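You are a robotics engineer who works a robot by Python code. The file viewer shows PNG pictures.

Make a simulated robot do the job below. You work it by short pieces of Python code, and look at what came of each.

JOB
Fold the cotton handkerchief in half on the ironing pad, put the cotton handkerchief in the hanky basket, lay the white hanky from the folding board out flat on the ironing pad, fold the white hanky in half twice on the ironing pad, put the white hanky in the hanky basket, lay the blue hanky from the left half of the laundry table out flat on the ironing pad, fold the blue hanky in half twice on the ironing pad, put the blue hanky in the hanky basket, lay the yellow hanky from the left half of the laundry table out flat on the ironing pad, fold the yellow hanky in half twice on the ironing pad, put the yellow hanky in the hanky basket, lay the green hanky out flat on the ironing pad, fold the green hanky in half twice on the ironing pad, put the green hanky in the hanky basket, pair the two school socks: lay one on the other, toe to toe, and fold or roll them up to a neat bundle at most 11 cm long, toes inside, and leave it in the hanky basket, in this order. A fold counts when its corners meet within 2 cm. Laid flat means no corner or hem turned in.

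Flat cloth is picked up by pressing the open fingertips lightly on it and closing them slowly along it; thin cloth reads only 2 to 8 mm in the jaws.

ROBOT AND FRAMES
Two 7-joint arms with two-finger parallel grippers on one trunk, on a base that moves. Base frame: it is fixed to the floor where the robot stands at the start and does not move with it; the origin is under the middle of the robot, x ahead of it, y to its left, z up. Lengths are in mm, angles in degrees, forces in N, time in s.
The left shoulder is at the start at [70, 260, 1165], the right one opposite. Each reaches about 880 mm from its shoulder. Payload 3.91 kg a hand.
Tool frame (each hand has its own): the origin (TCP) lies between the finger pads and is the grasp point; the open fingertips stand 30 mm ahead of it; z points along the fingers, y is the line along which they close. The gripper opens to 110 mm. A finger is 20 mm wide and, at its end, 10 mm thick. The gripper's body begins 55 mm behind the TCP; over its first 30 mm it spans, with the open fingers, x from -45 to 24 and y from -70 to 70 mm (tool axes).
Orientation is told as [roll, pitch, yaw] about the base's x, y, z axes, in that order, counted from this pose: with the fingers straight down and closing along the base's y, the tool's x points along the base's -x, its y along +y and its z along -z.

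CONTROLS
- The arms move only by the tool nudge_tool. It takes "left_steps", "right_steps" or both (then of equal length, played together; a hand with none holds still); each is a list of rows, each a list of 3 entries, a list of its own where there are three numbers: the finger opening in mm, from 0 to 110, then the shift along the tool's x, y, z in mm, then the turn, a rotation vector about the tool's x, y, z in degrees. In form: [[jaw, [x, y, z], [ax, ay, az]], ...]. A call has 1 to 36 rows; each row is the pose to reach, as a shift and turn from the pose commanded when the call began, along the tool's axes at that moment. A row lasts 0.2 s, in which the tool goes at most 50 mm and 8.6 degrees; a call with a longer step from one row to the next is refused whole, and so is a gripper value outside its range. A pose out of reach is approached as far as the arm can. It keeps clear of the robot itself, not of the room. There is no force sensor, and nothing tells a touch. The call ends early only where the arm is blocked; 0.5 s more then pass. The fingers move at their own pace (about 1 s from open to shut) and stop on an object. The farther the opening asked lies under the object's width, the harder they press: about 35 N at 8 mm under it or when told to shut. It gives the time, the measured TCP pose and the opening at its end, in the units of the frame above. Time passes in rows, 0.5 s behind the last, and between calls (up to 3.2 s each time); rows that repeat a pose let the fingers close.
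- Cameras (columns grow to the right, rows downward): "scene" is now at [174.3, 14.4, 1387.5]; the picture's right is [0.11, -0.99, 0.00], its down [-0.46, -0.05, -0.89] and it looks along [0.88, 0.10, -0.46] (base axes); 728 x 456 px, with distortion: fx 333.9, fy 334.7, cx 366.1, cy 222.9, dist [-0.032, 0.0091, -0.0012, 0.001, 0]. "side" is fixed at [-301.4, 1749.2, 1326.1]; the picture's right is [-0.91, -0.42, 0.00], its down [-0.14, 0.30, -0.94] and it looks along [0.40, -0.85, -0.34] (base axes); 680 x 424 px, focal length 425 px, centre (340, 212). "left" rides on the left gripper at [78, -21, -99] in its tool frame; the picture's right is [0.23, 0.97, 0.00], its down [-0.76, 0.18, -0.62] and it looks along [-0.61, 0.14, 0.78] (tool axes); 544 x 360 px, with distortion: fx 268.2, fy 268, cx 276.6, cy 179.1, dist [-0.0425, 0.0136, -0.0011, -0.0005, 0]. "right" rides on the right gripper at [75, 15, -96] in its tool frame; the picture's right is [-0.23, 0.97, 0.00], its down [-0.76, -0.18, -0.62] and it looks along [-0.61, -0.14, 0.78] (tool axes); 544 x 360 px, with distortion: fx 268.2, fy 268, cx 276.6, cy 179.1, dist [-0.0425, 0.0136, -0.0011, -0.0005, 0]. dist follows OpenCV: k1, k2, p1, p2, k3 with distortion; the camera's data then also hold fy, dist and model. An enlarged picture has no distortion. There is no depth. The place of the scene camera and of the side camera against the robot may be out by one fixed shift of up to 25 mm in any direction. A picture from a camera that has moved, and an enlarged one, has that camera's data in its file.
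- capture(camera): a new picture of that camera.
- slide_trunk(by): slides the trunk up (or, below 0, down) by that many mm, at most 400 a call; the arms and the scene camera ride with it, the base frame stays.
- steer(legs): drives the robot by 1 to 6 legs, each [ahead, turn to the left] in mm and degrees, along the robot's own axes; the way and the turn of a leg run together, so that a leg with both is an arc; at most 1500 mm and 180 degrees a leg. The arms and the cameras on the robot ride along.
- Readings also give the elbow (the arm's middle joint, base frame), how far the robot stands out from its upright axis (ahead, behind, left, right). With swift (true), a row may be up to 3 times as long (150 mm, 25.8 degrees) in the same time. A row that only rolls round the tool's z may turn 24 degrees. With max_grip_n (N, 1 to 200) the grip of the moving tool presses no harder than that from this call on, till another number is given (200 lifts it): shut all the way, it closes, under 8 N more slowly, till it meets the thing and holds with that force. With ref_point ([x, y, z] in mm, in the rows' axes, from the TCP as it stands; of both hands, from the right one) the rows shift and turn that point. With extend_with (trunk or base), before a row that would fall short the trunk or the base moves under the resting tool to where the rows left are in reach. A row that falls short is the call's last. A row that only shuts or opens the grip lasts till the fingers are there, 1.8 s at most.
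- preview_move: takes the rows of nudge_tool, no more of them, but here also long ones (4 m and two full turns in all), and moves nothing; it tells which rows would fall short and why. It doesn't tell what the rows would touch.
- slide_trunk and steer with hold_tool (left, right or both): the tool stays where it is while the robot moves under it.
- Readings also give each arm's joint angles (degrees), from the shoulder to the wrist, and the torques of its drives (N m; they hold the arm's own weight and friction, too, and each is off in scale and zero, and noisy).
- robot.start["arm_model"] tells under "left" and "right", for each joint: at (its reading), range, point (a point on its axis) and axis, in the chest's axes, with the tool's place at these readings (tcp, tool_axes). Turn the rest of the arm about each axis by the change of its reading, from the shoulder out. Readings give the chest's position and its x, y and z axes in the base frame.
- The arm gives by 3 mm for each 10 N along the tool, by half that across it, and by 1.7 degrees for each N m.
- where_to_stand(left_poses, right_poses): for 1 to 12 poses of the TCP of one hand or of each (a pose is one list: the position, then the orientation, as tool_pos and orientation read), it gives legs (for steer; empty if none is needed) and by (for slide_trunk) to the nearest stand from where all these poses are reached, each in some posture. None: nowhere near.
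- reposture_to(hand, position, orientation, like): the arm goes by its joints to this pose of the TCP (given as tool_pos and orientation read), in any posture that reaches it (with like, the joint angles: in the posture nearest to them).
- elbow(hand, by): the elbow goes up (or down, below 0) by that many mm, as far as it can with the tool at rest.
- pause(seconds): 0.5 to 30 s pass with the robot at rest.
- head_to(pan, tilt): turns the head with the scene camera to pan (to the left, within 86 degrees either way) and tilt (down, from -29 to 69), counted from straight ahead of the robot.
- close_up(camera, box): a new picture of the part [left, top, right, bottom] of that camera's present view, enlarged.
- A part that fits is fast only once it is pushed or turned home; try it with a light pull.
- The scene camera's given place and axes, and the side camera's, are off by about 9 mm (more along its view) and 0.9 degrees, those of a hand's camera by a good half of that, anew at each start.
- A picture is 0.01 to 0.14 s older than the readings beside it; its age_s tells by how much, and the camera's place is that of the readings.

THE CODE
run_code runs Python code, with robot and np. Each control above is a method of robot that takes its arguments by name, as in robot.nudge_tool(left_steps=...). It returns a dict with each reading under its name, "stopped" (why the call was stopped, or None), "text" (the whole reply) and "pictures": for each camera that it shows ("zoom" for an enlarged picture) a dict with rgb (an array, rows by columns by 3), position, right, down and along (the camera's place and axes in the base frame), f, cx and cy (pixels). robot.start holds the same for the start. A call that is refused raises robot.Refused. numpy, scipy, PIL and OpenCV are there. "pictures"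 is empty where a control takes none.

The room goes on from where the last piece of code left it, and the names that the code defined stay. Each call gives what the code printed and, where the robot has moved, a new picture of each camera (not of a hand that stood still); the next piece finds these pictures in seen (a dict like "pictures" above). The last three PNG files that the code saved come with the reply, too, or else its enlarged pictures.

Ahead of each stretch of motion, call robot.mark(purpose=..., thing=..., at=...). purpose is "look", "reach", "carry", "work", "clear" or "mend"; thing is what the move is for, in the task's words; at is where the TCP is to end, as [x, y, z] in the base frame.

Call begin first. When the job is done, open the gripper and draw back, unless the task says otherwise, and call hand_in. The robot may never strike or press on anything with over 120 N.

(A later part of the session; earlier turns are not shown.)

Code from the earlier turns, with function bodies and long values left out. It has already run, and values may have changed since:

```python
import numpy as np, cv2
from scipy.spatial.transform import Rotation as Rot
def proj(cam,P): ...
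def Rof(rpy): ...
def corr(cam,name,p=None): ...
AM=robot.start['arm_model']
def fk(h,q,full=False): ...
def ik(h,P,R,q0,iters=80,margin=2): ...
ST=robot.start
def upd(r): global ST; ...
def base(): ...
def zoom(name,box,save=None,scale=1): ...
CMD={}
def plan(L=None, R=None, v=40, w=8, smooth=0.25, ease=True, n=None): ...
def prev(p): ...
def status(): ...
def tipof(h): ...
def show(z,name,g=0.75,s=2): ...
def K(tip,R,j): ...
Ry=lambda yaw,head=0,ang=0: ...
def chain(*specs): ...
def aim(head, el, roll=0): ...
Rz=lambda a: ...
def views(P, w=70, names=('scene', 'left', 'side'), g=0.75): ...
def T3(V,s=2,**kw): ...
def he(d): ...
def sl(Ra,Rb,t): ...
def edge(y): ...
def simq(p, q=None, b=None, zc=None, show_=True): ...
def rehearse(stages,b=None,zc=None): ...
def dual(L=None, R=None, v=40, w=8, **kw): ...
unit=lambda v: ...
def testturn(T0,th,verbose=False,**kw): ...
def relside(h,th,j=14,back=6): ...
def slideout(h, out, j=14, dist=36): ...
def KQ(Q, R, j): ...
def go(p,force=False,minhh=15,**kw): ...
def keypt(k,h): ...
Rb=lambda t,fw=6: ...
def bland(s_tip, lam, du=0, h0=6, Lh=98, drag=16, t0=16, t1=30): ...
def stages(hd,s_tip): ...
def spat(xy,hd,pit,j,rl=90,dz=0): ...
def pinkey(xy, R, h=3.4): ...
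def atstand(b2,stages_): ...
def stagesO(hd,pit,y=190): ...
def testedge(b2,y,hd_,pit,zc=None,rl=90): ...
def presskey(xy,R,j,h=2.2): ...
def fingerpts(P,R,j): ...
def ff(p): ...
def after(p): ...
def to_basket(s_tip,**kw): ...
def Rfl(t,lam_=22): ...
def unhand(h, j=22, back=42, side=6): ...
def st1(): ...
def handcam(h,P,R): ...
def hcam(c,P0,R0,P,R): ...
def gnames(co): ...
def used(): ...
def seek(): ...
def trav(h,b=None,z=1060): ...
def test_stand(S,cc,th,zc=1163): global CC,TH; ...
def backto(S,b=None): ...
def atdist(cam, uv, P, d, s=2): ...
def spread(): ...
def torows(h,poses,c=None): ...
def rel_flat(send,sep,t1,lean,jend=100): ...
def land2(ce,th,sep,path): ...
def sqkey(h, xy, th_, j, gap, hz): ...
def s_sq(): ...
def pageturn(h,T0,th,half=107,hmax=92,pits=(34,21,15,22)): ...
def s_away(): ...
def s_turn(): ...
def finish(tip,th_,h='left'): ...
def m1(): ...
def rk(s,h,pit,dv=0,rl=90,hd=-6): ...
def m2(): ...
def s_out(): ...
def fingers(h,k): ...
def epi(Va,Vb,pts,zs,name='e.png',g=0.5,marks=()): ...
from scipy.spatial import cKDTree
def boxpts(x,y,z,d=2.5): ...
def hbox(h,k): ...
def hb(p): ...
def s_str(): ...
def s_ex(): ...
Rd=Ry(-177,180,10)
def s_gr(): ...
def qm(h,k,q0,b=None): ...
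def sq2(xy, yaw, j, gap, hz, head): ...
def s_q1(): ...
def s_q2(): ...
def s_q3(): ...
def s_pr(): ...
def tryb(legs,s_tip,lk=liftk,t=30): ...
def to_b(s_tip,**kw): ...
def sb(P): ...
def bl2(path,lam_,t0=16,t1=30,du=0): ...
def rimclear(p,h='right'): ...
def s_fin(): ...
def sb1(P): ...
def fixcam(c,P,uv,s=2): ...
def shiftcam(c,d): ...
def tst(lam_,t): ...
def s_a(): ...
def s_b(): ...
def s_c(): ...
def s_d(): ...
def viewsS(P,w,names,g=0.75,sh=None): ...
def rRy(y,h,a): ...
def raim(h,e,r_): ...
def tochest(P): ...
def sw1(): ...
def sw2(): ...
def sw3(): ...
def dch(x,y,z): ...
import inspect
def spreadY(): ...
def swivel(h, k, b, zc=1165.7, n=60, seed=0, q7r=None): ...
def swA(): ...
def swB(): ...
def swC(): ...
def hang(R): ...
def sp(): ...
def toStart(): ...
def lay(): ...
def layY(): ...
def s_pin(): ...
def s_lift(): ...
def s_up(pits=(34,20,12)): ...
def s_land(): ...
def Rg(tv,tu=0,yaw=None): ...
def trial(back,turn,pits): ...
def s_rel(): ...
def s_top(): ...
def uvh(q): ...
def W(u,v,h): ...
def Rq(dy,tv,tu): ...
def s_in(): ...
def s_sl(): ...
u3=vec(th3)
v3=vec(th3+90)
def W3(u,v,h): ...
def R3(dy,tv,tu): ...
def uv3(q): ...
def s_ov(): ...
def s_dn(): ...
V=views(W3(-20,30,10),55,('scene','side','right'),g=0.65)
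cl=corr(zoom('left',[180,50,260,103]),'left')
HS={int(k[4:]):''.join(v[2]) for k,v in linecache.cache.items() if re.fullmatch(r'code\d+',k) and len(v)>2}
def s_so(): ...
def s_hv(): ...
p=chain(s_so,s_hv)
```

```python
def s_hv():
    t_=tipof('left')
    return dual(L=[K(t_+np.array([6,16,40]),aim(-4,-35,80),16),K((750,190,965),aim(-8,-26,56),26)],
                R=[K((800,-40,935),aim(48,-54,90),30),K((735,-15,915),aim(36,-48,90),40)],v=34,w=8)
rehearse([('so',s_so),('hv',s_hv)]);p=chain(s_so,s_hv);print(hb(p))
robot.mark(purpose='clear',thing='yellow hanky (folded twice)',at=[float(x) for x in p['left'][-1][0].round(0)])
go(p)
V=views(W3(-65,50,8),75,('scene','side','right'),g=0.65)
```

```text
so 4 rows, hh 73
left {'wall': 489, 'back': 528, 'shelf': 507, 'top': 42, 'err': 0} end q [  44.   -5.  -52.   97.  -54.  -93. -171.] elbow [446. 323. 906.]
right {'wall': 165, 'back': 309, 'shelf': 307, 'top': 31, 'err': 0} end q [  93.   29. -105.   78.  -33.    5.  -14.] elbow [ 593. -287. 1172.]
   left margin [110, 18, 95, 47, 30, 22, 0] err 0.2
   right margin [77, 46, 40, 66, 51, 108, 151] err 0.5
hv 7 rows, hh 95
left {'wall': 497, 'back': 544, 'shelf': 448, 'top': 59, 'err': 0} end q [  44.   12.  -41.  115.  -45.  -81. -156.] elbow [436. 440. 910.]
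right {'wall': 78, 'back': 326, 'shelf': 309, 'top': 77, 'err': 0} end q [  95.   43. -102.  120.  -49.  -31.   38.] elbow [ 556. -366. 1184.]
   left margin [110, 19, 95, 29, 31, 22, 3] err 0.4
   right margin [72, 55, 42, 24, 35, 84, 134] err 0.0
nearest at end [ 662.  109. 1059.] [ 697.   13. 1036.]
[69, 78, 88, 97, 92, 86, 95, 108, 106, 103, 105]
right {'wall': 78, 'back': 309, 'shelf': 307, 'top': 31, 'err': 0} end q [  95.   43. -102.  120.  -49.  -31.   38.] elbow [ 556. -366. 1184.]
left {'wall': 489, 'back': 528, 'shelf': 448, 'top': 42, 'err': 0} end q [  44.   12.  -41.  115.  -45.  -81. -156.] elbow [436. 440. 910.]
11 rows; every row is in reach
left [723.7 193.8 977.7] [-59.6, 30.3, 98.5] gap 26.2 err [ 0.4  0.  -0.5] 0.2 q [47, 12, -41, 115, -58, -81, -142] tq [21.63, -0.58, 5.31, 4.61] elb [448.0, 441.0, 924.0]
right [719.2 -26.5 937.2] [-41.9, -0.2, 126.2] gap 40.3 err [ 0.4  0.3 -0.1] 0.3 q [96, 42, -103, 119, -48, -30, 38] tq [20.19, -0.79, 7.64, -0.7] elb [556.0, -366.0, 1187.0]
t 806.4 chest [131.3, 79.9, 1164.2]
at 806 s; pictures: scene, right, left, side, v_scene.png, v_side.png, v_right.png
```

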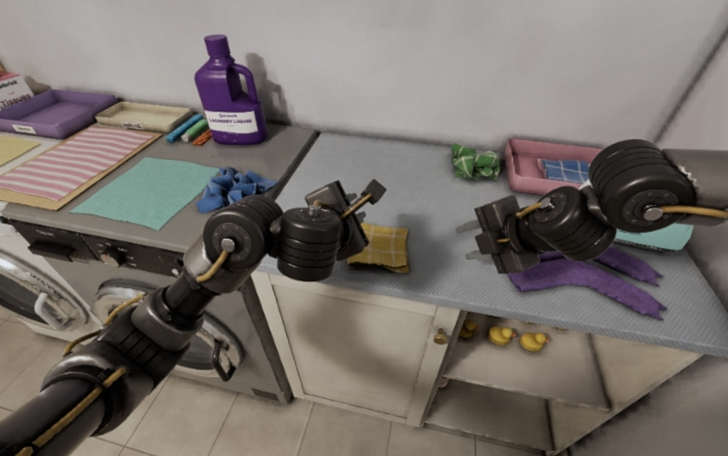

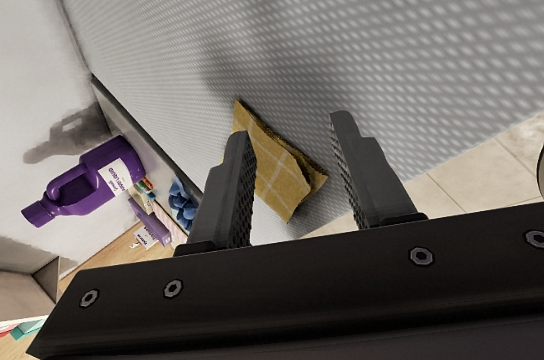

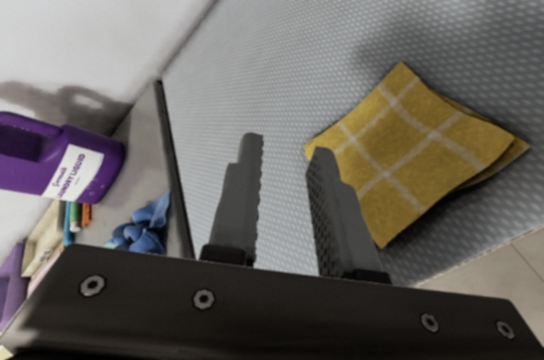

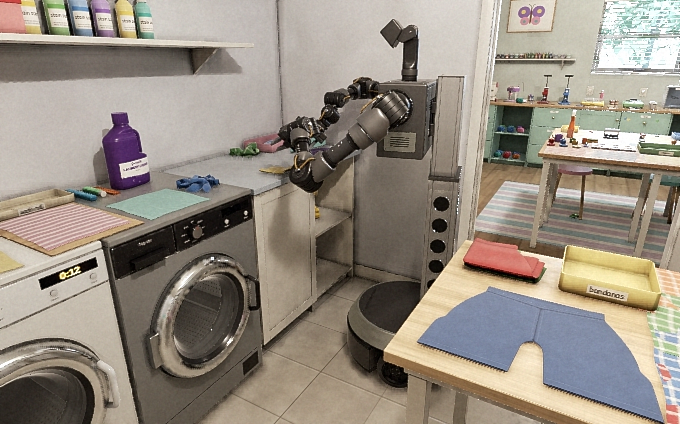

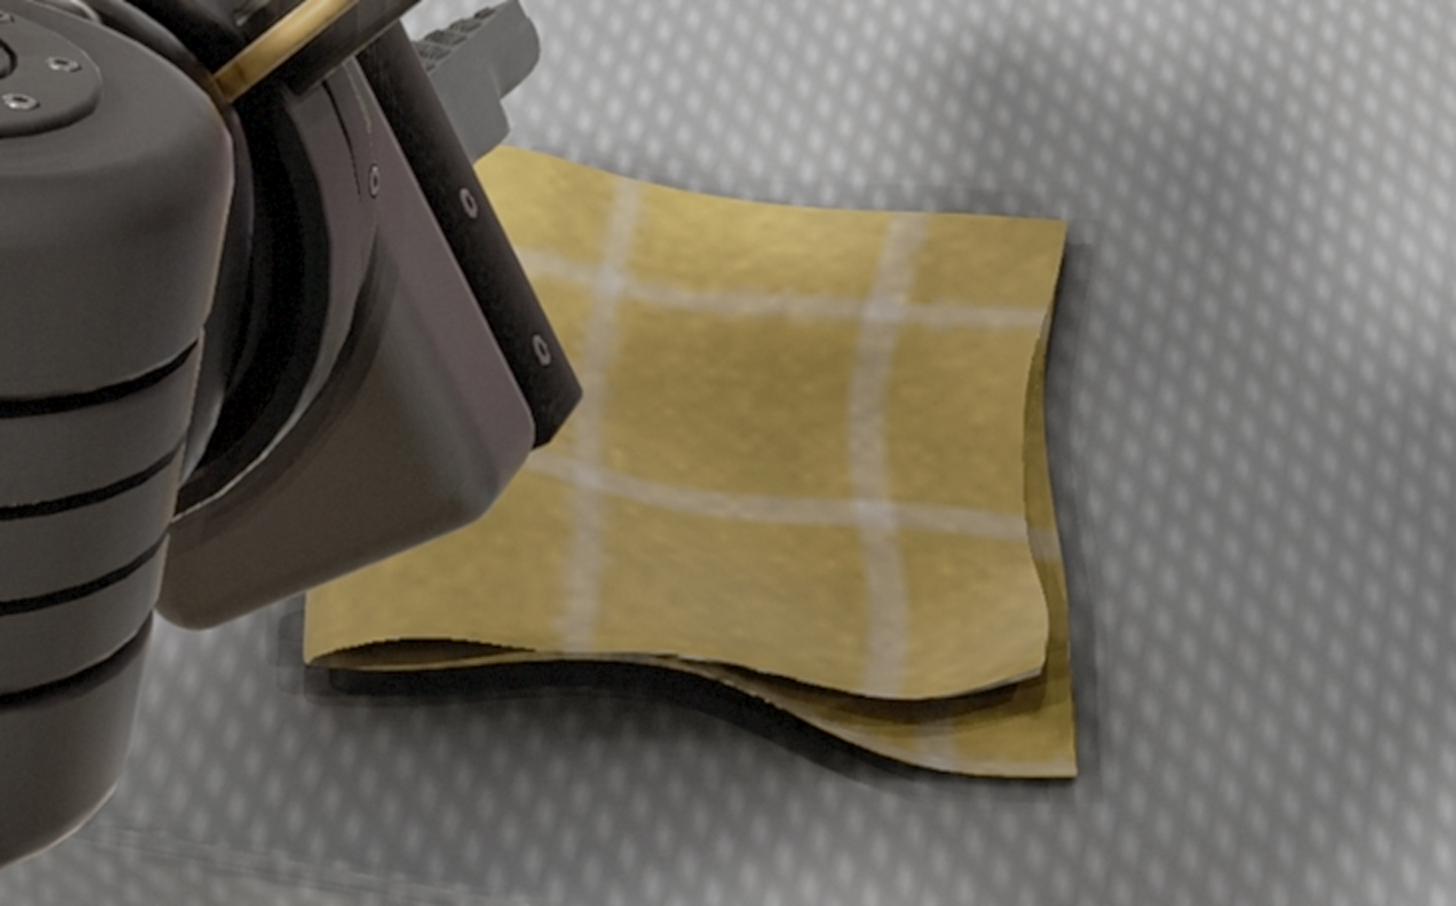

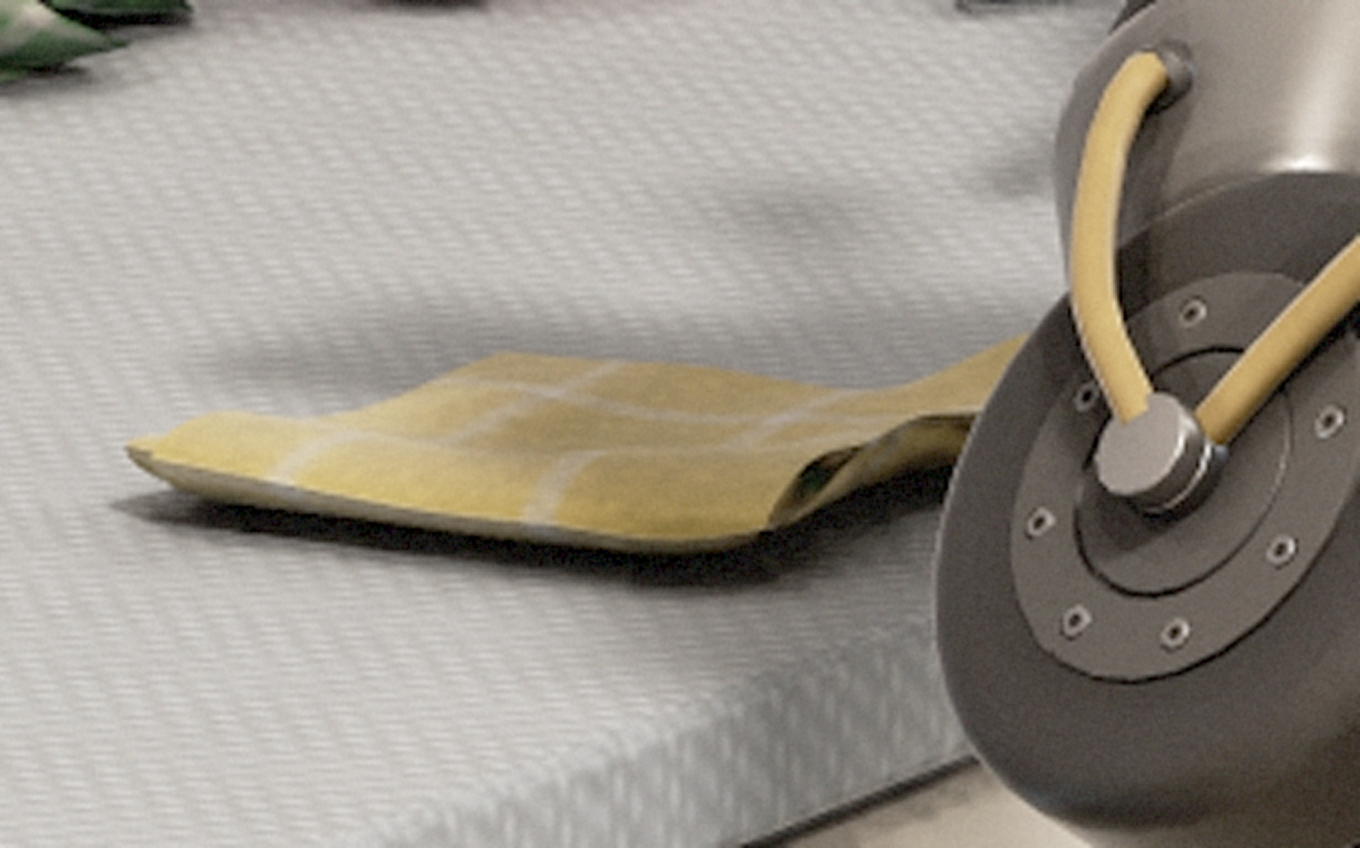

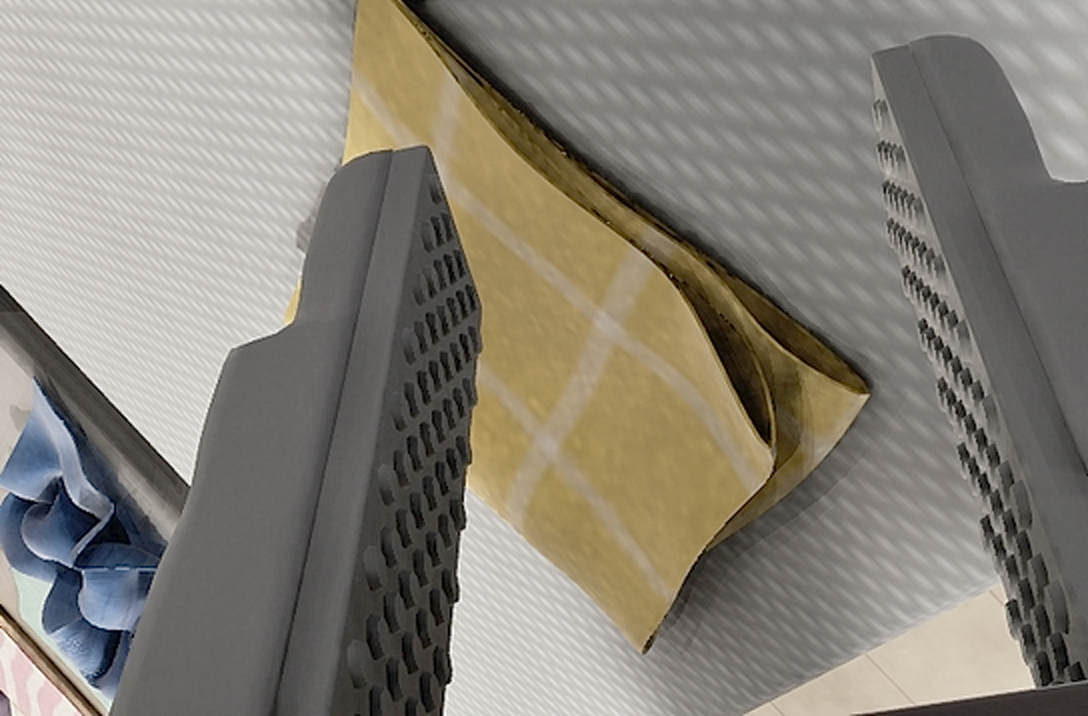

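```python
cl=corr(zoom('left',[290,45,544,260]),'left');show(cl,'l.png',0.6,2);V['left']=cl
for nm,kw in[('upper near',dict(scene=(1040,673),right=(772,470))),('lower near',dict(scene=(1076,776),right=(868,394))),('fold near end',dict(scene=(307,663),right=(646,653))),('fold near end',dict(scene=(307,663),side=(765,532))),('upper s75',dict(scene=(578,652),right=(668,595))),('upper s25',dict(scene=(886,697),right=(757,487))),('lower s25',dict(scene=(940,770),right=(815,465))),('cross',dict(scene=(876,512),right=(608,325))),('cross',dict(scene=(587,473),right=(548,447)))]:
    q,e=T3(V,**kw);print(nm,q,uv3(q),e)
```

```text
upper near [712.3  88.5 861.9] [-119.7    1.8   21.9] [0.5, 0.5]
lower near [709.4  81.  841.9] [-123.    -5.5    1.9] [0.3, 0.3]
fold near end [706.5 201.5 852.1] [-119.   115.    12.1] [0.3, 0.3]
fold near end [707.5 201.7 850.8] [-118.   115.1   10.8] [0.3, 0.3]
upper s75 [711.2 159.7 857.1] [-116.7   73.    17.1] [0.9, 0.9]
upper s25 [712.6 111.5 852.1] [-118.1   24.8   12.1] [0.5, 0.5]
lower s25 [706.8 102.6 844.6] [-124.4   16.2    4.6] [1.6, 1.6]
cross [756.4 115.7 846.1] [-74.1  26.5   6.1] [0.2, 0.2]
cross [754.2 163.3 850.3] [-73.6  74.1  10.3] [0.3, 0.3]
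at 806 s; pictures: l.png
```

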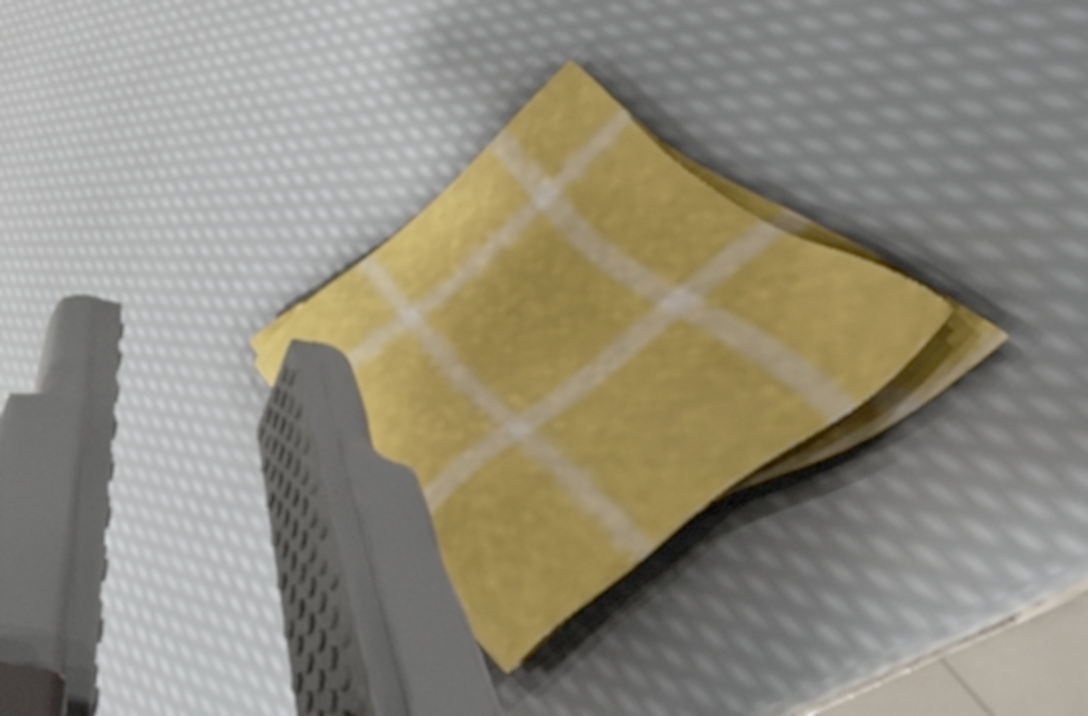

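```python
for R_,nm in[(Ry(-177,180,10),'10 back'),(Ry(-177),'upright'),(Ry(-177,0,6),'6 fwd')]:
    for xy in[(772,150),(705,148)]:
        print(nm,xy,qm('left',presskey(xy,R_,38,1.4),[100,-5,-135,60,-40,30,-30]))
print(qm('left',K((772,165,925),Ry(-177,0,6),38),[100,-5,-135,60,-40,30,-30]))
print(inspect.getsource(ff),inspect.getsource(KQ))
print(edge(143))
```

```text
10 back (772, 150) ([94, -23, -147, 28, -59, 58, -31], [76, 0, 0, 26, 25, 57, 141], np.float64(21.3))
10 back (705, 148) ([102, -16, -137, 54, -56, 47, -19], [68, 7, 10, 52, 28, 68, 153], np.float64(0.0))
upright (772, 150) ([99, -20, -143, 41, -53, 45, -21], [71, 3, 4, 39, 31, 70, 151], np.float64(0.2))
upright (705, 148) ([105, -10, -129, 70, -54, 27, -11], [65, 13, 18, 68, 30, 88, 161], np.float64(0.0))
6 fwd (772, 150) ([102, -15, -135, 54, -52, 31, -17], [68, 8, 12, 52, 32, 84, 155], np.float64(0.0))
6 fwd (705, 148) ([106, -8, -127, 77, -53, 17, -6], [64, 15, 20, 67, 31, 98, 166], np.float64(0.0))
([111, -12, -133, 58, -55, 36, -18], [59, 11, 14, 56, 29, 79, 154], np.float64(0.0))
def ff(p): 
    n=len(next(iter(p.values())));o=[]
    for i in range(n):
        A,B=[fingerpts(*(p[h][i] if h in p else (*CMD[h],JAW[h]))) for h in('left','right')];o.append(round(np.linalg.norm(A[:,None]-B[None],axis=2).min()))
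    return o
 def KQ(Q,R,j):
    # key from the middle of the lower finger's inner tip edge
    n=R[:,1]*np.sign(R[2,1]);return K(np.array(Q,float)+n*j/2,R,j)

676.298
at 806 s; pictures: none, as the robot has not moved
```

```python
def KB(Q,R,j):
    # key from the middle of the lower finger's lowest (outer) tip edge
    n=R[:,1]*np.sign(R[2,1]);return K(np.array(Q,float)+n*(j/2+10),R,j)
Rp=aim(44,-56,90)
def s_p1(): return plan(R=[KB((716,70,880),Rp,26),KB((717,93,868),Rp,22),KB((715,91,853),Rp,22),KB((713,89.5,843.2),Rp,22)],v=20,smooth=0.15)
def s_p2():
    k=KB((713,89.5,843.2),Rp,22);return {'right':[k,k,k]}
def s_p3(): return plan(R=[KB((711,88,868),Rp,22),KQ((680,92,880),aim(34,-54,90),36),KQ((650,112,868),aim(28,-54,90),48)],v=24)
rehearse([('p1',s_p1),('p2',s_p2),('p3',s_p3)]);p=chain(s_p1,s_p2,s_p3);print(hb(p))
robot.mark(purpose='work',thing='yellow hanky: press the folded corner flat',at=[float(x) for x in s_p1()['right'][-1][0].round(0)])
go(p)
V=views(W3(-85,30,8),60,('scene','left','right'),g=0.65)
```

```text
p1 9 rows, hh 37
right {'wall': 96, 'back': 483, 'shelf': 386, 'top': 42, 'err': 0} end q [  91.   22. -105.  104.  -50.  -25.   38.] elbow [ 605. -242. 1166.]
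   right margin [74, 45, 42, 25, 32, 85, 132] err 0.4
p2 3 rows, hh 43
right {'wall': 211, 'back': 488, 'shelf': 406, 'top': 42, 'err': 0} end q [  91.   22. -105.  104.  -50.  -25.   38.] elbow [ 605. -242. 1166.]
   right margin [79, 45, 42, 40, 34, 90, 134] err 0.1
p3 6 rows, hh 1
right {'wall': 210, 'back': 489, 'shelf': 373, 'top': 53, 'err': 0} end q [  97.   10. -106.  116.  -69.  -36.   82.] elbow [ 610. -164. 1201.]
   right margin [73, 33, 41, 28, 15, 79, 90] err 0.2
nearest at end [653. 164. 993.] [652. 164. 992.]
[96, 79, 62, 45, 31, 26, 20, 26, 26, 26, 26, 26, 29, 18, 10, 12, 3, 1]
Traceback (most recent call last):
  File "code524", line 11, in <module>
    go(p)
    ~~^^^
  File "code243", line 8, in go
    if m<minhh: raise RuntimeError(f'hands only {m} apart')
                ^^^^^^^^^^^^^^^^^^^^^^^^^^^^^^^^^^^^^^^^^^^
RuntimeError: hands only 1 apart
at 806 s; pictures: none, as the robot has not moved
```

```python
kh=K((778,185,965),Ry(-177,0,8),38)
ql=qm('left',kh,[105,-5,-130,60,-50,30,-20]);print(ql)
q0=np.array(ST['left_joint angles'],float);q1=np.array(ql[0],float);b=base();A=Rz(b[2]);c=np.array([b[0],b[1],1164.])
for t in np.linspace(0,1,9):
    P,R,pts,_=fk('left',q0+(q1-q0)*t,True);k=(c+A@P,A@R,30);Bx=hbox('left',k);print(round(t,2),k[0].round(0),'low',Bx[:,2].min().round(0),'elbow',(c+A@pts[3]).round(0),'to right',round(cKDTree(Bx).query(hbox('right',(*CMD['right'],40)))[0].min()))
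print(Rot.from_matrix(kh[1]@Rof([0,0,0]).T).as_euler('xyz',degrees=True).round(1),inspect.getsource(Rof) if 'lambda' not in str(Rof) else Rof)
```

```text
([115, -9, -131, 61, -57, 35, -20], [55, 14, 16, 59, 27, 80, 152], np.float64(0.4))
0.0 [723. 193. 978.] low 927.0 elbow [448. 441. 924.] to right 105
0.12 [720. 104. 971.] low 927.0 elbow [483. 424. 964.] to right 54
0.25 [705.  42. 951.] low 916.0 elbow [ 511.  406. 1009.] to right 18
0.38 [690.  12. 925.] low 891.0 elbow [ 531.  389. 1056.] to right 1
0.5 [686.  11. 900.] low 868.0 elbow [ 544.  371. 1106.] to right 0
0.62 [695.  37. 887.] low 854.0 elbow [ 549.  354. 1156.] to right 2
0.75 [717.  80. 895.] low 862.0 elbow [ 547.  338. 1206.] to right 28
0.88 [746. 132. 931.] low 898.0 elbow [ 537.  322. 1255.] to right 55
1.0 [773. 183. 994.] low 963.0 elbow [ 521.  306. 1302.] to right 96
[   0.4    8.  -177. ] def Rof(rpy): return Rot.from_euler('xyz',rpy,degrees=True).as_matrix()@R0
at 806 s; pictures: none, as the robot has not moved
```

```python
def selfmotion(h,k,q0,n=60,step=4):
    b=base();A=Rz(b[2]);c=np.array([b[0],b[1],ST['chest position'][2]]);rg=np.array(AM[h]['range']);q=np.array(q0,float);out=[];prevn=None
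    for i in range(n):
        p,r,pts,axs=fk(h,q,True);J=np.vstack([np.cross(axs,p-pts).T,200*axs.T]);nv=np.linalg.svd(J)[2][-1]
        if prevn is None:
            if fk(h,q+nv,True)[2][3][2]<pts[3][2]: nv=-nv
        elif nv@prevn<0: nv=-nv
        prevn=nv;qn=q+nv*step
        if (qn<rg[:,0]).any() or (qn>rg[:,1]).any(): break
        q,e=ik(h,A.T@(k[0]-c),A.T@k[1],qn,margin=0.2);out.append((q.round(0),(c+A@fk(h,q,True)[2][3]).round(0)))
    return out
o=selfmotion('left',CMD['left'],q0);print(len(o),o[-1] if o else None)
for nm,k in[('a',K((760,215,965),aim(-25,-30,20),30)),('b',K((770,215,965),aim(-40,-35,0),30)),('c',K((780,200,960),aim(-30,-45,20),30)),('d',K((790,200,960),aim(-10,-50,50),30))]:
    p=plan(L=[k],v=30);q=simq(p);o=selfmotion('left',k,q['left']);print(nm,q['left'].round(0),len(o),o[-1] if o else None)
```

```text
48 (array([ 122.,   -8., -146.,  116.,  -36.,  -55.,  -44.]), array([ 504.,  315., 1341.]))
   left margin [100, 0, 114, 30, 0, 33, 8] err 15.5
a [  34.  -23.   20.  109.  -84.  -78. -160.] 0 None
   left margin [100, 0, 119, 30, 0, 31, 0] err 49.1
b [  39.  -23.   25.   98.  -84.  -76. -153.] 0 None
   left margin [102, 0, 123, 31, 2, 23, 0] err 35.8
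c [  41.  -23.   14.   95.  -69.  -92. -172.] 60 (array([  41.,  -23.,   14.,   95.,  -69.,  -92., -172.]), array([438., 238., 919.]))
   left margin [103, 0, 125, 32, 3, 11, 0] err 13.0
d [  46.  -23.    9.   90.  -78. -104. -172.] 0 None
at 806 s; pictures: none, as the robot has not moved
```

```python
robot.mark(purpose='reach',thing='yellow hanky (folded)',at=[778,152,872])
upd(robot.elbow(hand='left',by=330));status()
Ru=Ry(-177,0,3)
def s_a(): return dual(L=[K((775,195,950),sl(CMD['left'][1],Ru,0.6),34),K((782,178,920),Ru,38)],R=[KB((716,55,885),aim(42,-54,90),28),KB((717,90,872),Rp,22)],v=26,w=8)
def s_p1(): return plan(R=[KB((715,91,853),Rp,22),KB((713,89.5,843.2),Rp,22)],v=14,smooth=0.15)
def s_p3(): return dual(L=[presskey((779,153),Ru,38,14),presskey((779,151),Ru,38,1.4)],R=[KB((711,88,868),Rp,22),KQ((675,92,878),aim(34,-52,90),36),KQ((640,112,866),aim(28,-52,90),48)],v=22)
rehearse([('a',s_a),('p1',s_p1),('p2',s_p2),('p3',s_p3)]);p=chain(s_a,s_p1,s_p2,s_p3);print(hb(p));_=prev(p)
```

```text
left [723.5 192.4 978.4] [-59.7, 30.2, 98.5] gap 26.2 err [ 0.2 -1.4  0.2] 0.2 q [105, 10, -117, 115, -56, -61, -63] tq [22.82, 1.78, 7.69, -0.62] elb [530.0, 432.0, 1245.0]
right [719.1 -27.4 937.4] [-42.0, -0.2, 126.3] gap 40.3 err [ 0.3 -0.6  0.1] 0.4 q [96, 42, -103, 119, -48, -30, 38] tq [19.83, -0.74, 7.84, -0.48] elb [556.0, -366.0, 1187.0]
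t 808.8 chest [131.0, 78.9, 1164.1]
a 13 rows, hh 6
left {'wall': 625, 'back': 370, 'shelf': 274, 'top': 93, 'err': 0} end q [  99.  -18. -116.   23.  -84.   28.  -52.] elbow [ 533.  246. 1204.]
right {'wall': 90, 'back': 484, 'shelf': 389, 'top': 71, 'err': 0} end q [  95.   22. -104.  105.  -52.  -22.   40.] elbow [ 604. -242. 1186.]
   left margin [65, 5, 31, 21, 0, 58, 115] err 0.3
   right margin [74, 45, 43, 25, 32, 85, 131] err 0.2
p1 4 rows, hh 12
right {'wall': 211, 'back': 485, 'shelf': 393, 'top': 42, 'err': 0} end q [  91.   22. -105.  104.  -50.  -25.   38.] elbow [ 604. -242. 1166.]
   right margin [76, 45, 42, 39, 32, 90, 132] err 0.1
p2 3 rows, hh 26
right {'wall': 211, 'back': 488, 'shelf': 406, 'top': 42, 'err': 0} end q [  91.   22. -105.  104.  -50.  -25.   38.] elbow [ 604. -242. 1166.]
   right margin [79, 45, 42, 40, 34, 90, 134] err 0.0
p3 6 rows, hh 14
left {'wall': 596, 'back': 370, 'shelf': 278, 'top': 80, 'err': 0} end q [  91.  -22. -125.   20.  -74.   32.  -46.] elbow [ 527.  221. 1152.]
right {'wall': 210, 'back': 489, 'shelf': 373, 'top': 54, 'err': 0} end q [  97.    9. -107.  119.  -71.  -40.   87.] elbow [ 609. -158. 1200.]
   left margin [72, 1, 22, 18, 1, 83, 120] err 0.5
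   right margin [73, 32, 40, 25, 13, 75, 85] err 0.3
nearest at end [731. 119. 930.] [680. 118. 928.]
[97, 88, 86, 73, 53, 36, 29, 22, 11, 1, 3, 4, 3, 6, 13, 19, 22, 22, 22, 22, 8, 5, 22, 39, 49, 51]
26 rows; every row is in reach
at 809 s; pictures: scene, side
```

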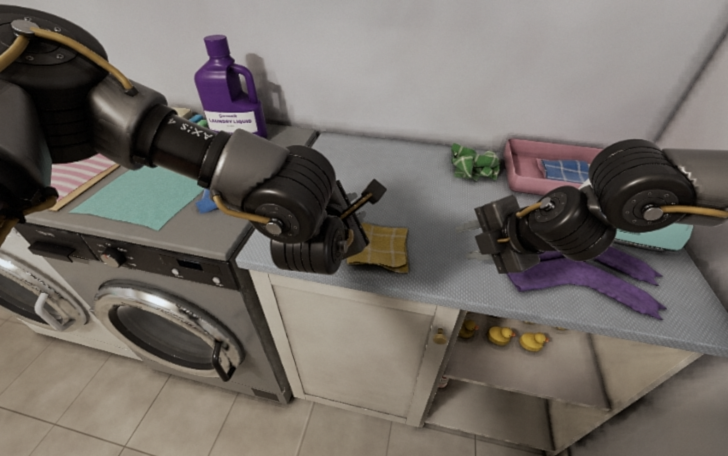

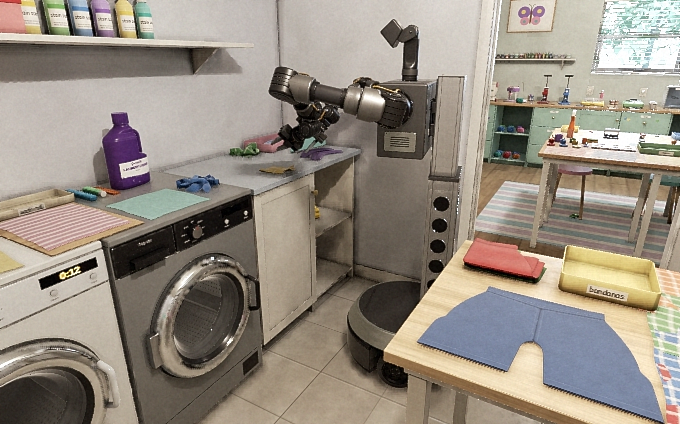

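```python
Ru=Ry(-177,0,7)
def s_a(): return dual(L=[K((770,220,950),sl(CMD['left'][1],Ru,0.6),34),K((780,225,915),Ru,38)],R=[KB((716,50,888),aim(42,-54,90),28),KB((717,90,872),Rp,22)],v=26,w=8)
def s_p3(): return dual(L=[K((779,215,905),Ru,38),K((777,165,878),Ru,38)],R=[KB((710,87,868),Rp,22),KQ((672,88,876),aim(34,-52,90),36),KQ((636,108,864),aim(28,-52,90),48)],v=22)
rehearse([('a',s_a),('p1',s_p1),('p2',s_p2),('p3',s_p3)]);p=chain(s_a,s_p1,s_p2,s_p3);h_=hb(p);print(h_)
assert min(h_)>14
robot.mark(purpose='work',thing='yellow hanky: press the folded corner flat',at=[float(x) for x in KB((713,89.5,843.2),Rp,22)[0].round(0)])
go(p,minhh=5)
V=views(W3(-85,30,8),60,('side','left','right'),g=0.65)
```

```text
a 12 rows, hh 35
left {'wall': 648, 'back': 386, 'shelf': 289, 'top': 93, 'err': 0} end q [  99.   -1. -103.   51.  -80.   11.  -41.] elbow [ 545.  354. 1218.]
right {'wall': 91, 'back': 484, 'shelf': 388, 'top': 71, 'err': 0} end q [  95.   22. -104.  105.  -52.  -22.   40.] elbow [ 604. -242. 1186.]
   left margin [65, 22, 32, 31, 4, 58, 115] err 0.5
   right margin [74, 45, 43, 25, 32, 85, 131] err 0.2
p1 4 rows, hh 37
right {'wall': 211, 'back': 485, 'shelf': 393, 'top': 42, 'err': 0} end q [  91.   22. -105.  104.  -50.  -25.   38.] elbow [ 604. -242. 1166.]
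   right margin [76, 45, 42, 39, 32, 90, 132] err 0.1
p2 3 rows, hh 47
right {'wall': 211, 'back': 488, 'shelf': 406, 'top': 42, 'err': 0} end q [  91.   22. -105.  104.  -50.  -25.   38.] elbow [ 604. -242. 1166.]
   right margin [79, 45, 42, 40, 34, 90, 134] err 0.0
p3 6 rows, hh 32
left {'wall': 623, 'back': 384, 'shelf': 292, 'top': 112, 'err': 0} end q [  96.  -10. -106.   44.  -78.   11.  -39.] elbow [ 545.  296. 1192.]
right {'wall': 209, 'back': 490, 'shelf': 373, 'top': 54, 'err': 0} end q [  97.    9. -107.  120.  -71.  -40.   88.] elbow [ 609. -159. 1200.]
   left margin [71, 13, 41, 42, 4, 104, 132] err 0.3
   right margin [73, 32, 40, 24, 13, 75, 84] err 0.4
nearest at end [721.  98. 997.] [666.  97. 989.]
[99, 93, 93, 81, 64, 51, 46, 41, 34, 24, 23, 24, 25, 30, 37, 39, 39, 39, 39, 27, 26, 36, 42, 49, 55]
right {'wall': 91, 'back': 484, 'shelf': 373, 'top': 42, 'err': 0} end q [  97.    9. -107.  120.  -71.  -40.   88.] elbow [ 609. -159. 1200.]
left {'wall': 623, 'back': 384, 'shelf': 289, 'top': 93, 'err': 0} end q [  96.  -10. -106.   44.  -78.   11.  -39.] elbow [ 545.  296. 1192.]
25 rows; every row is in reach
left [773.5 164.8 907.5] [0.4, 6.9, -176.9] gap 38.2 err [ 0.2 -0.2 -0.3] 0.1 q [99, -10, -116, 48, -70, 20, -32] tq [26.36, 2.33, 4.94, -2.58] elb [543.0, 297.0, 1209.0]
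right [636.9 107.8 902.4] [-38.1, -0.2, 118.0] gap 47.5 err [ 0.5 -0.4 -0. ] 0.2 q [96, 10, -107, 120, -72, -40, 88] tq [20.71, -0.54, 6.51, -0.88] elb [610.0, -161.0, 1197.0]
t 814.1 chest [131.3, 79.8, 1163.6]
at 814 s; pictures: scene, right, left, side, v_side.png, v_left.png, v_right.png
```

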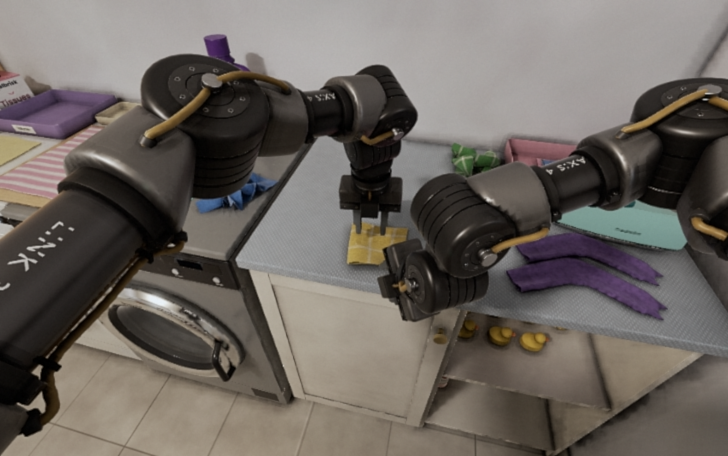

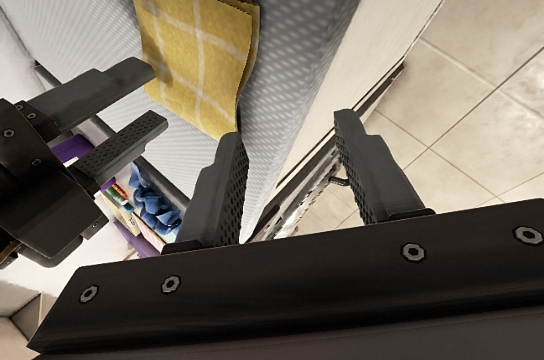

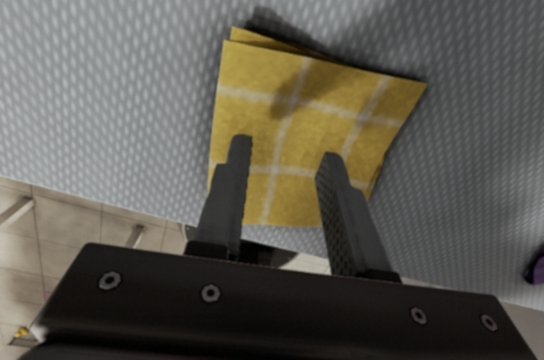

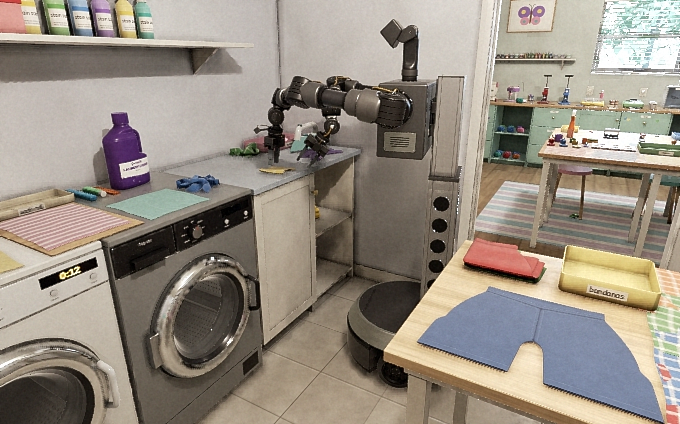

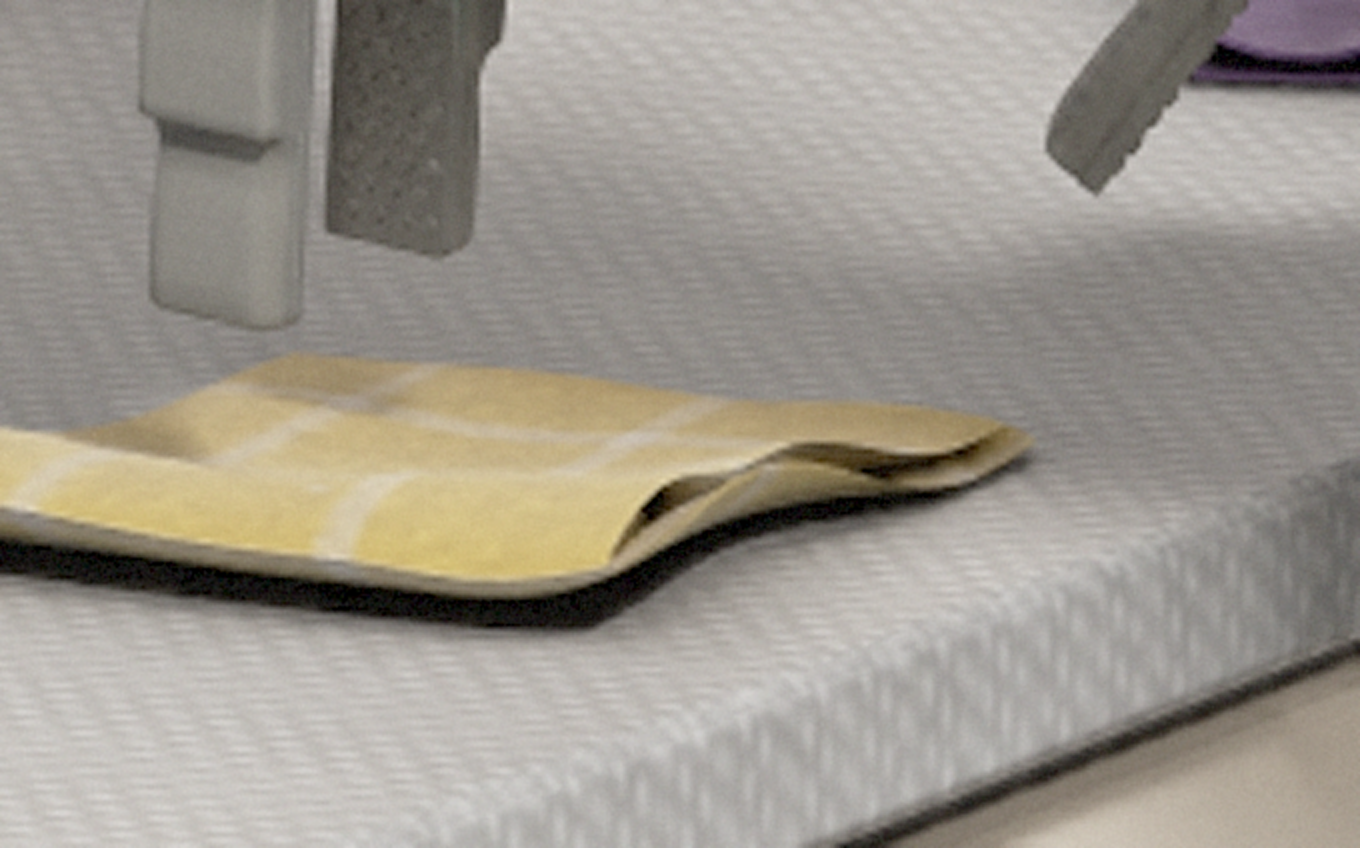

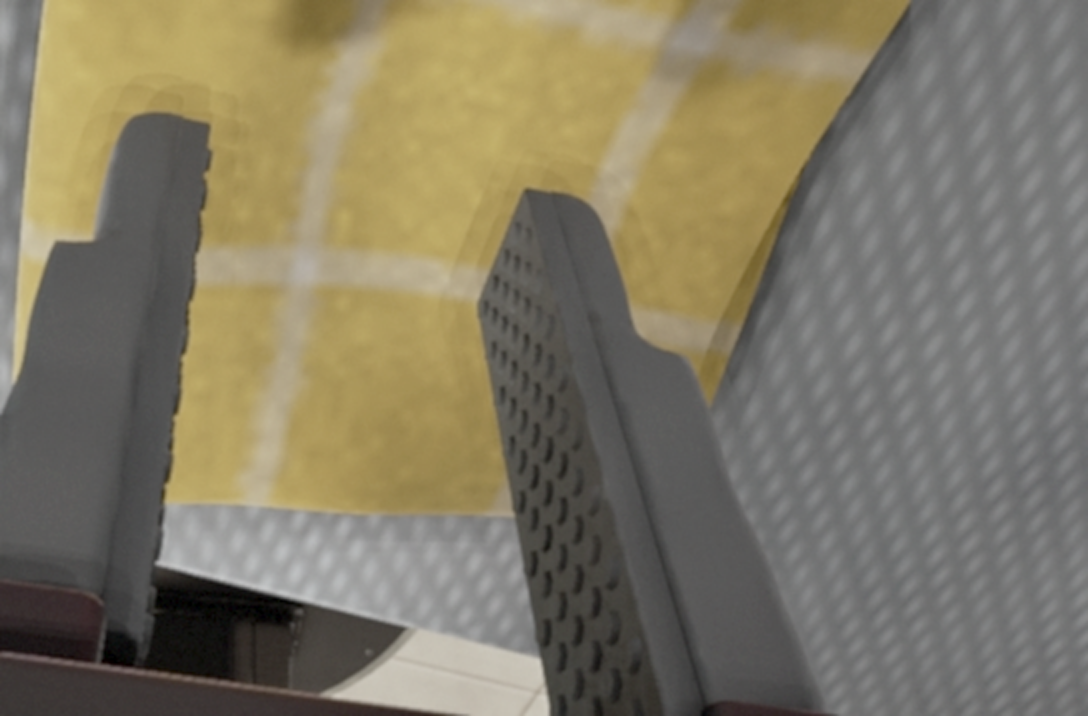

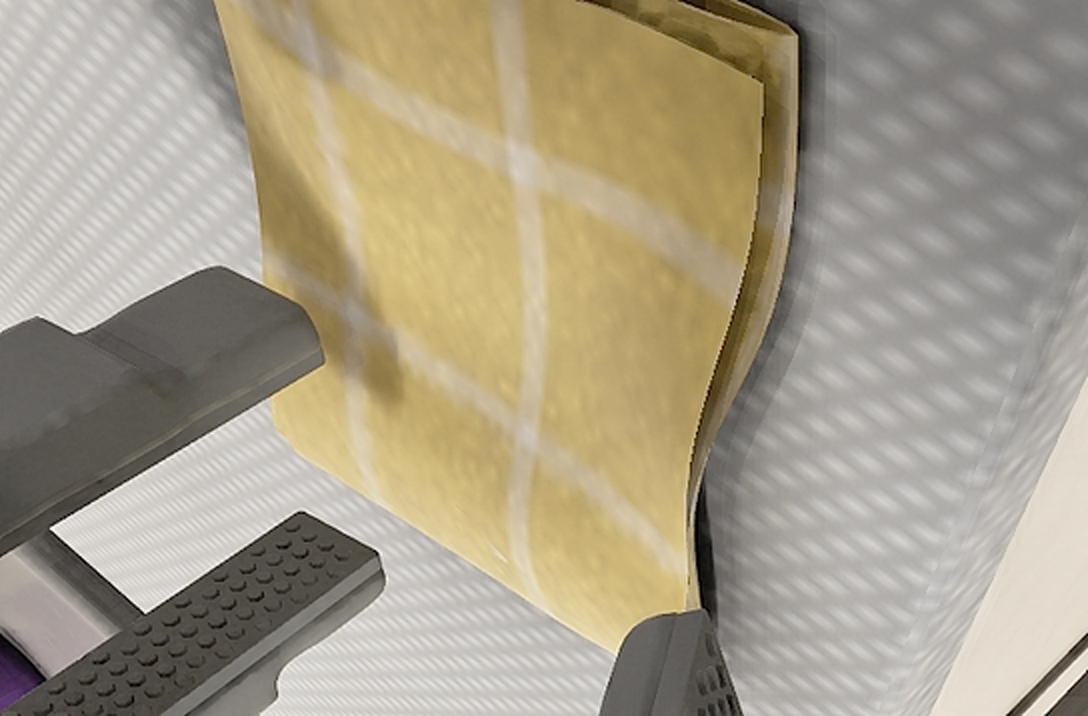

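```python
def s_pr(): return dual(L=[presskey((776,149),Ru,38,14),presskey((776,148),Ru,38,1.4)],R=[KQ((622,120,852),aim(30,-50,90),48)],v=14)
def s_sl(): return dual(L=[presskey((745,146.3),Ry(-177,0,4),38,1.4),presskey((713,144.5),Ry(-177,0,1),38,1.4)],R=[KQ((606,126,842),aim(30,-49,90),48)],v=9)
rehearse([('pr',s_pr),('sl',s_sl)]);p=chain(s_pr,s_sl);print(hb(p));_=prev(p)
robot.mark(purpose='reach',thing='yellow hanky (folded)',at=[776,148,872])
go(s_pr(),minhh=5)
robot.mark(purpose='carry',thing='yellow hanky (folded): slide it to the front edge of the pad',at=[713,144,872])
go(s_sl(),minhh=5)
V=views(np.array([670,142,845.]),w=75,names=('side','right','left'),g=0.6)
```

```text
pr 5 rows, hh 62
left {'wall': 606, 'back': 383, 'shelf': 319, 'top': 77, 'err': 0} end q [  95.  -13. -118.   45.  -68.   19.  -32.] elbow [ 542.  277. 1183.]
right {'wall': 282, 'back': 545, 'shelf': 374, 'top': 105, 'err': 0} end q [  95.    7. -108.  122.  -72.  -45.   90.] elbow [ 610. -143. 1185.]
   left margin [71, 10, 29, 43, 14, 96, 140] err 0.2
   right margin [74, 30, 39, 22, 12, 70, 82] err 0.1
sl 8 rows, hh 43
left {'wall': 599, 'back': 387, 'shelf': 338, 'top': 77, 'err': 0} end q [  96.   -8. -112.   61.  -73.   15.  -24.] elbow [ 546.  312. 1192.]
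right {'wall': 289, 'back': 547, 'shelf': 377, 'top': 105, 'err': 0} end q [  94.    4. -110.  123.  -75.  -48.   96.] elbow [ 608. -120. 1179.]
   left margin [74, 10, 30, 44, 11, 97, 141] err 0.4
   right margin [75, 27, 37, 21, 9, 67, 76] err 0.1
nearest at end [667. 132. 926.] [641. 131. 907.]
[56, 58, 60, 62, 63, 60, 54, 49, 44, 40, 36, 33, 32]
13 rows; every row is in reach
left {'wall': 606, 'back': 383, 'shelf': 319, 'top': 77, 'err': 0} end q [  95.  -13. -118.   45.  -68.   19.  -32.] elbow [ 542.  277. 1183.]
right {'wall': 282, 'back': 545, 'shelf': 374, 'top': 105, 'err': 0} end q [  95.    7. -108.  122.  -72.  -45.   90.] elbow [ 610. -143. 1185.]
5 rows; every row is in reach
left [772.4 148.  873.9] [0.4, 6.9, -176.9] gap 38.3 err [0.1 0.  1.5] 0.1 q [95, -13, -118, 44, -68, 19, -32] tq [25.09, 1.42, 4.22, -1.59] elb [542.0, 276.0, 1184.0]
right [621.1 119.8 890.9] [-39.9, 0.0, 119.9] gap 47.5 err [-0.1  0.2  0.5] 0.1 q [98, 6, -112, 122, -68, -44, 90] tq [19.51, -0.08, 6.06, -0.87] elb [608.0, -136.0, 1204.0]
t 815.4 chest [130.9, 79.9, 1165.0]
left {'wall': 599, 'back': 387, 'shelf': 338, 'top': 77, 'err': 0} end q [  96.   -8. -112.   61.  -73.   15.  -24.] elbow [ 546.  311. 1193.]
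right {'wall': 293, 'back': 549, 'shelf': 371, 'top': 105, 'err': 0} end q [  97.    3. -114.  123.  -71.  -48.   97.] elbow [ 605. -113. 1197.]
8 rows; every row is in reach
left [713.5 144.6 873. ] [0.0, 1.0, -176.9] gap 38.2 err [1.  0.1 1.4] 0.1 q [98, -8, -114, 62, -71, 17, -22] tq [23.34, 0.9, 5.52, -0.93] elb [546.0, 310.0, 1198.0]
right [604.9 124.9 880. ] [-41.1, -0.1, 119.9] gap 47.5 err [ 0.3 -0.3 -0.4] 0.2 q [97, 3, -114, 123, -71, -48, 97] tq [19.8, 0.12, 6.33, -0.41] elb [606.0, -113.0, 1195.0]
t 817.5 chest [131.0, 79.5, 1162.5]
at 818 s; pictures: scene, right, left, side, v_side.png, v_right.png, v_left.png
```

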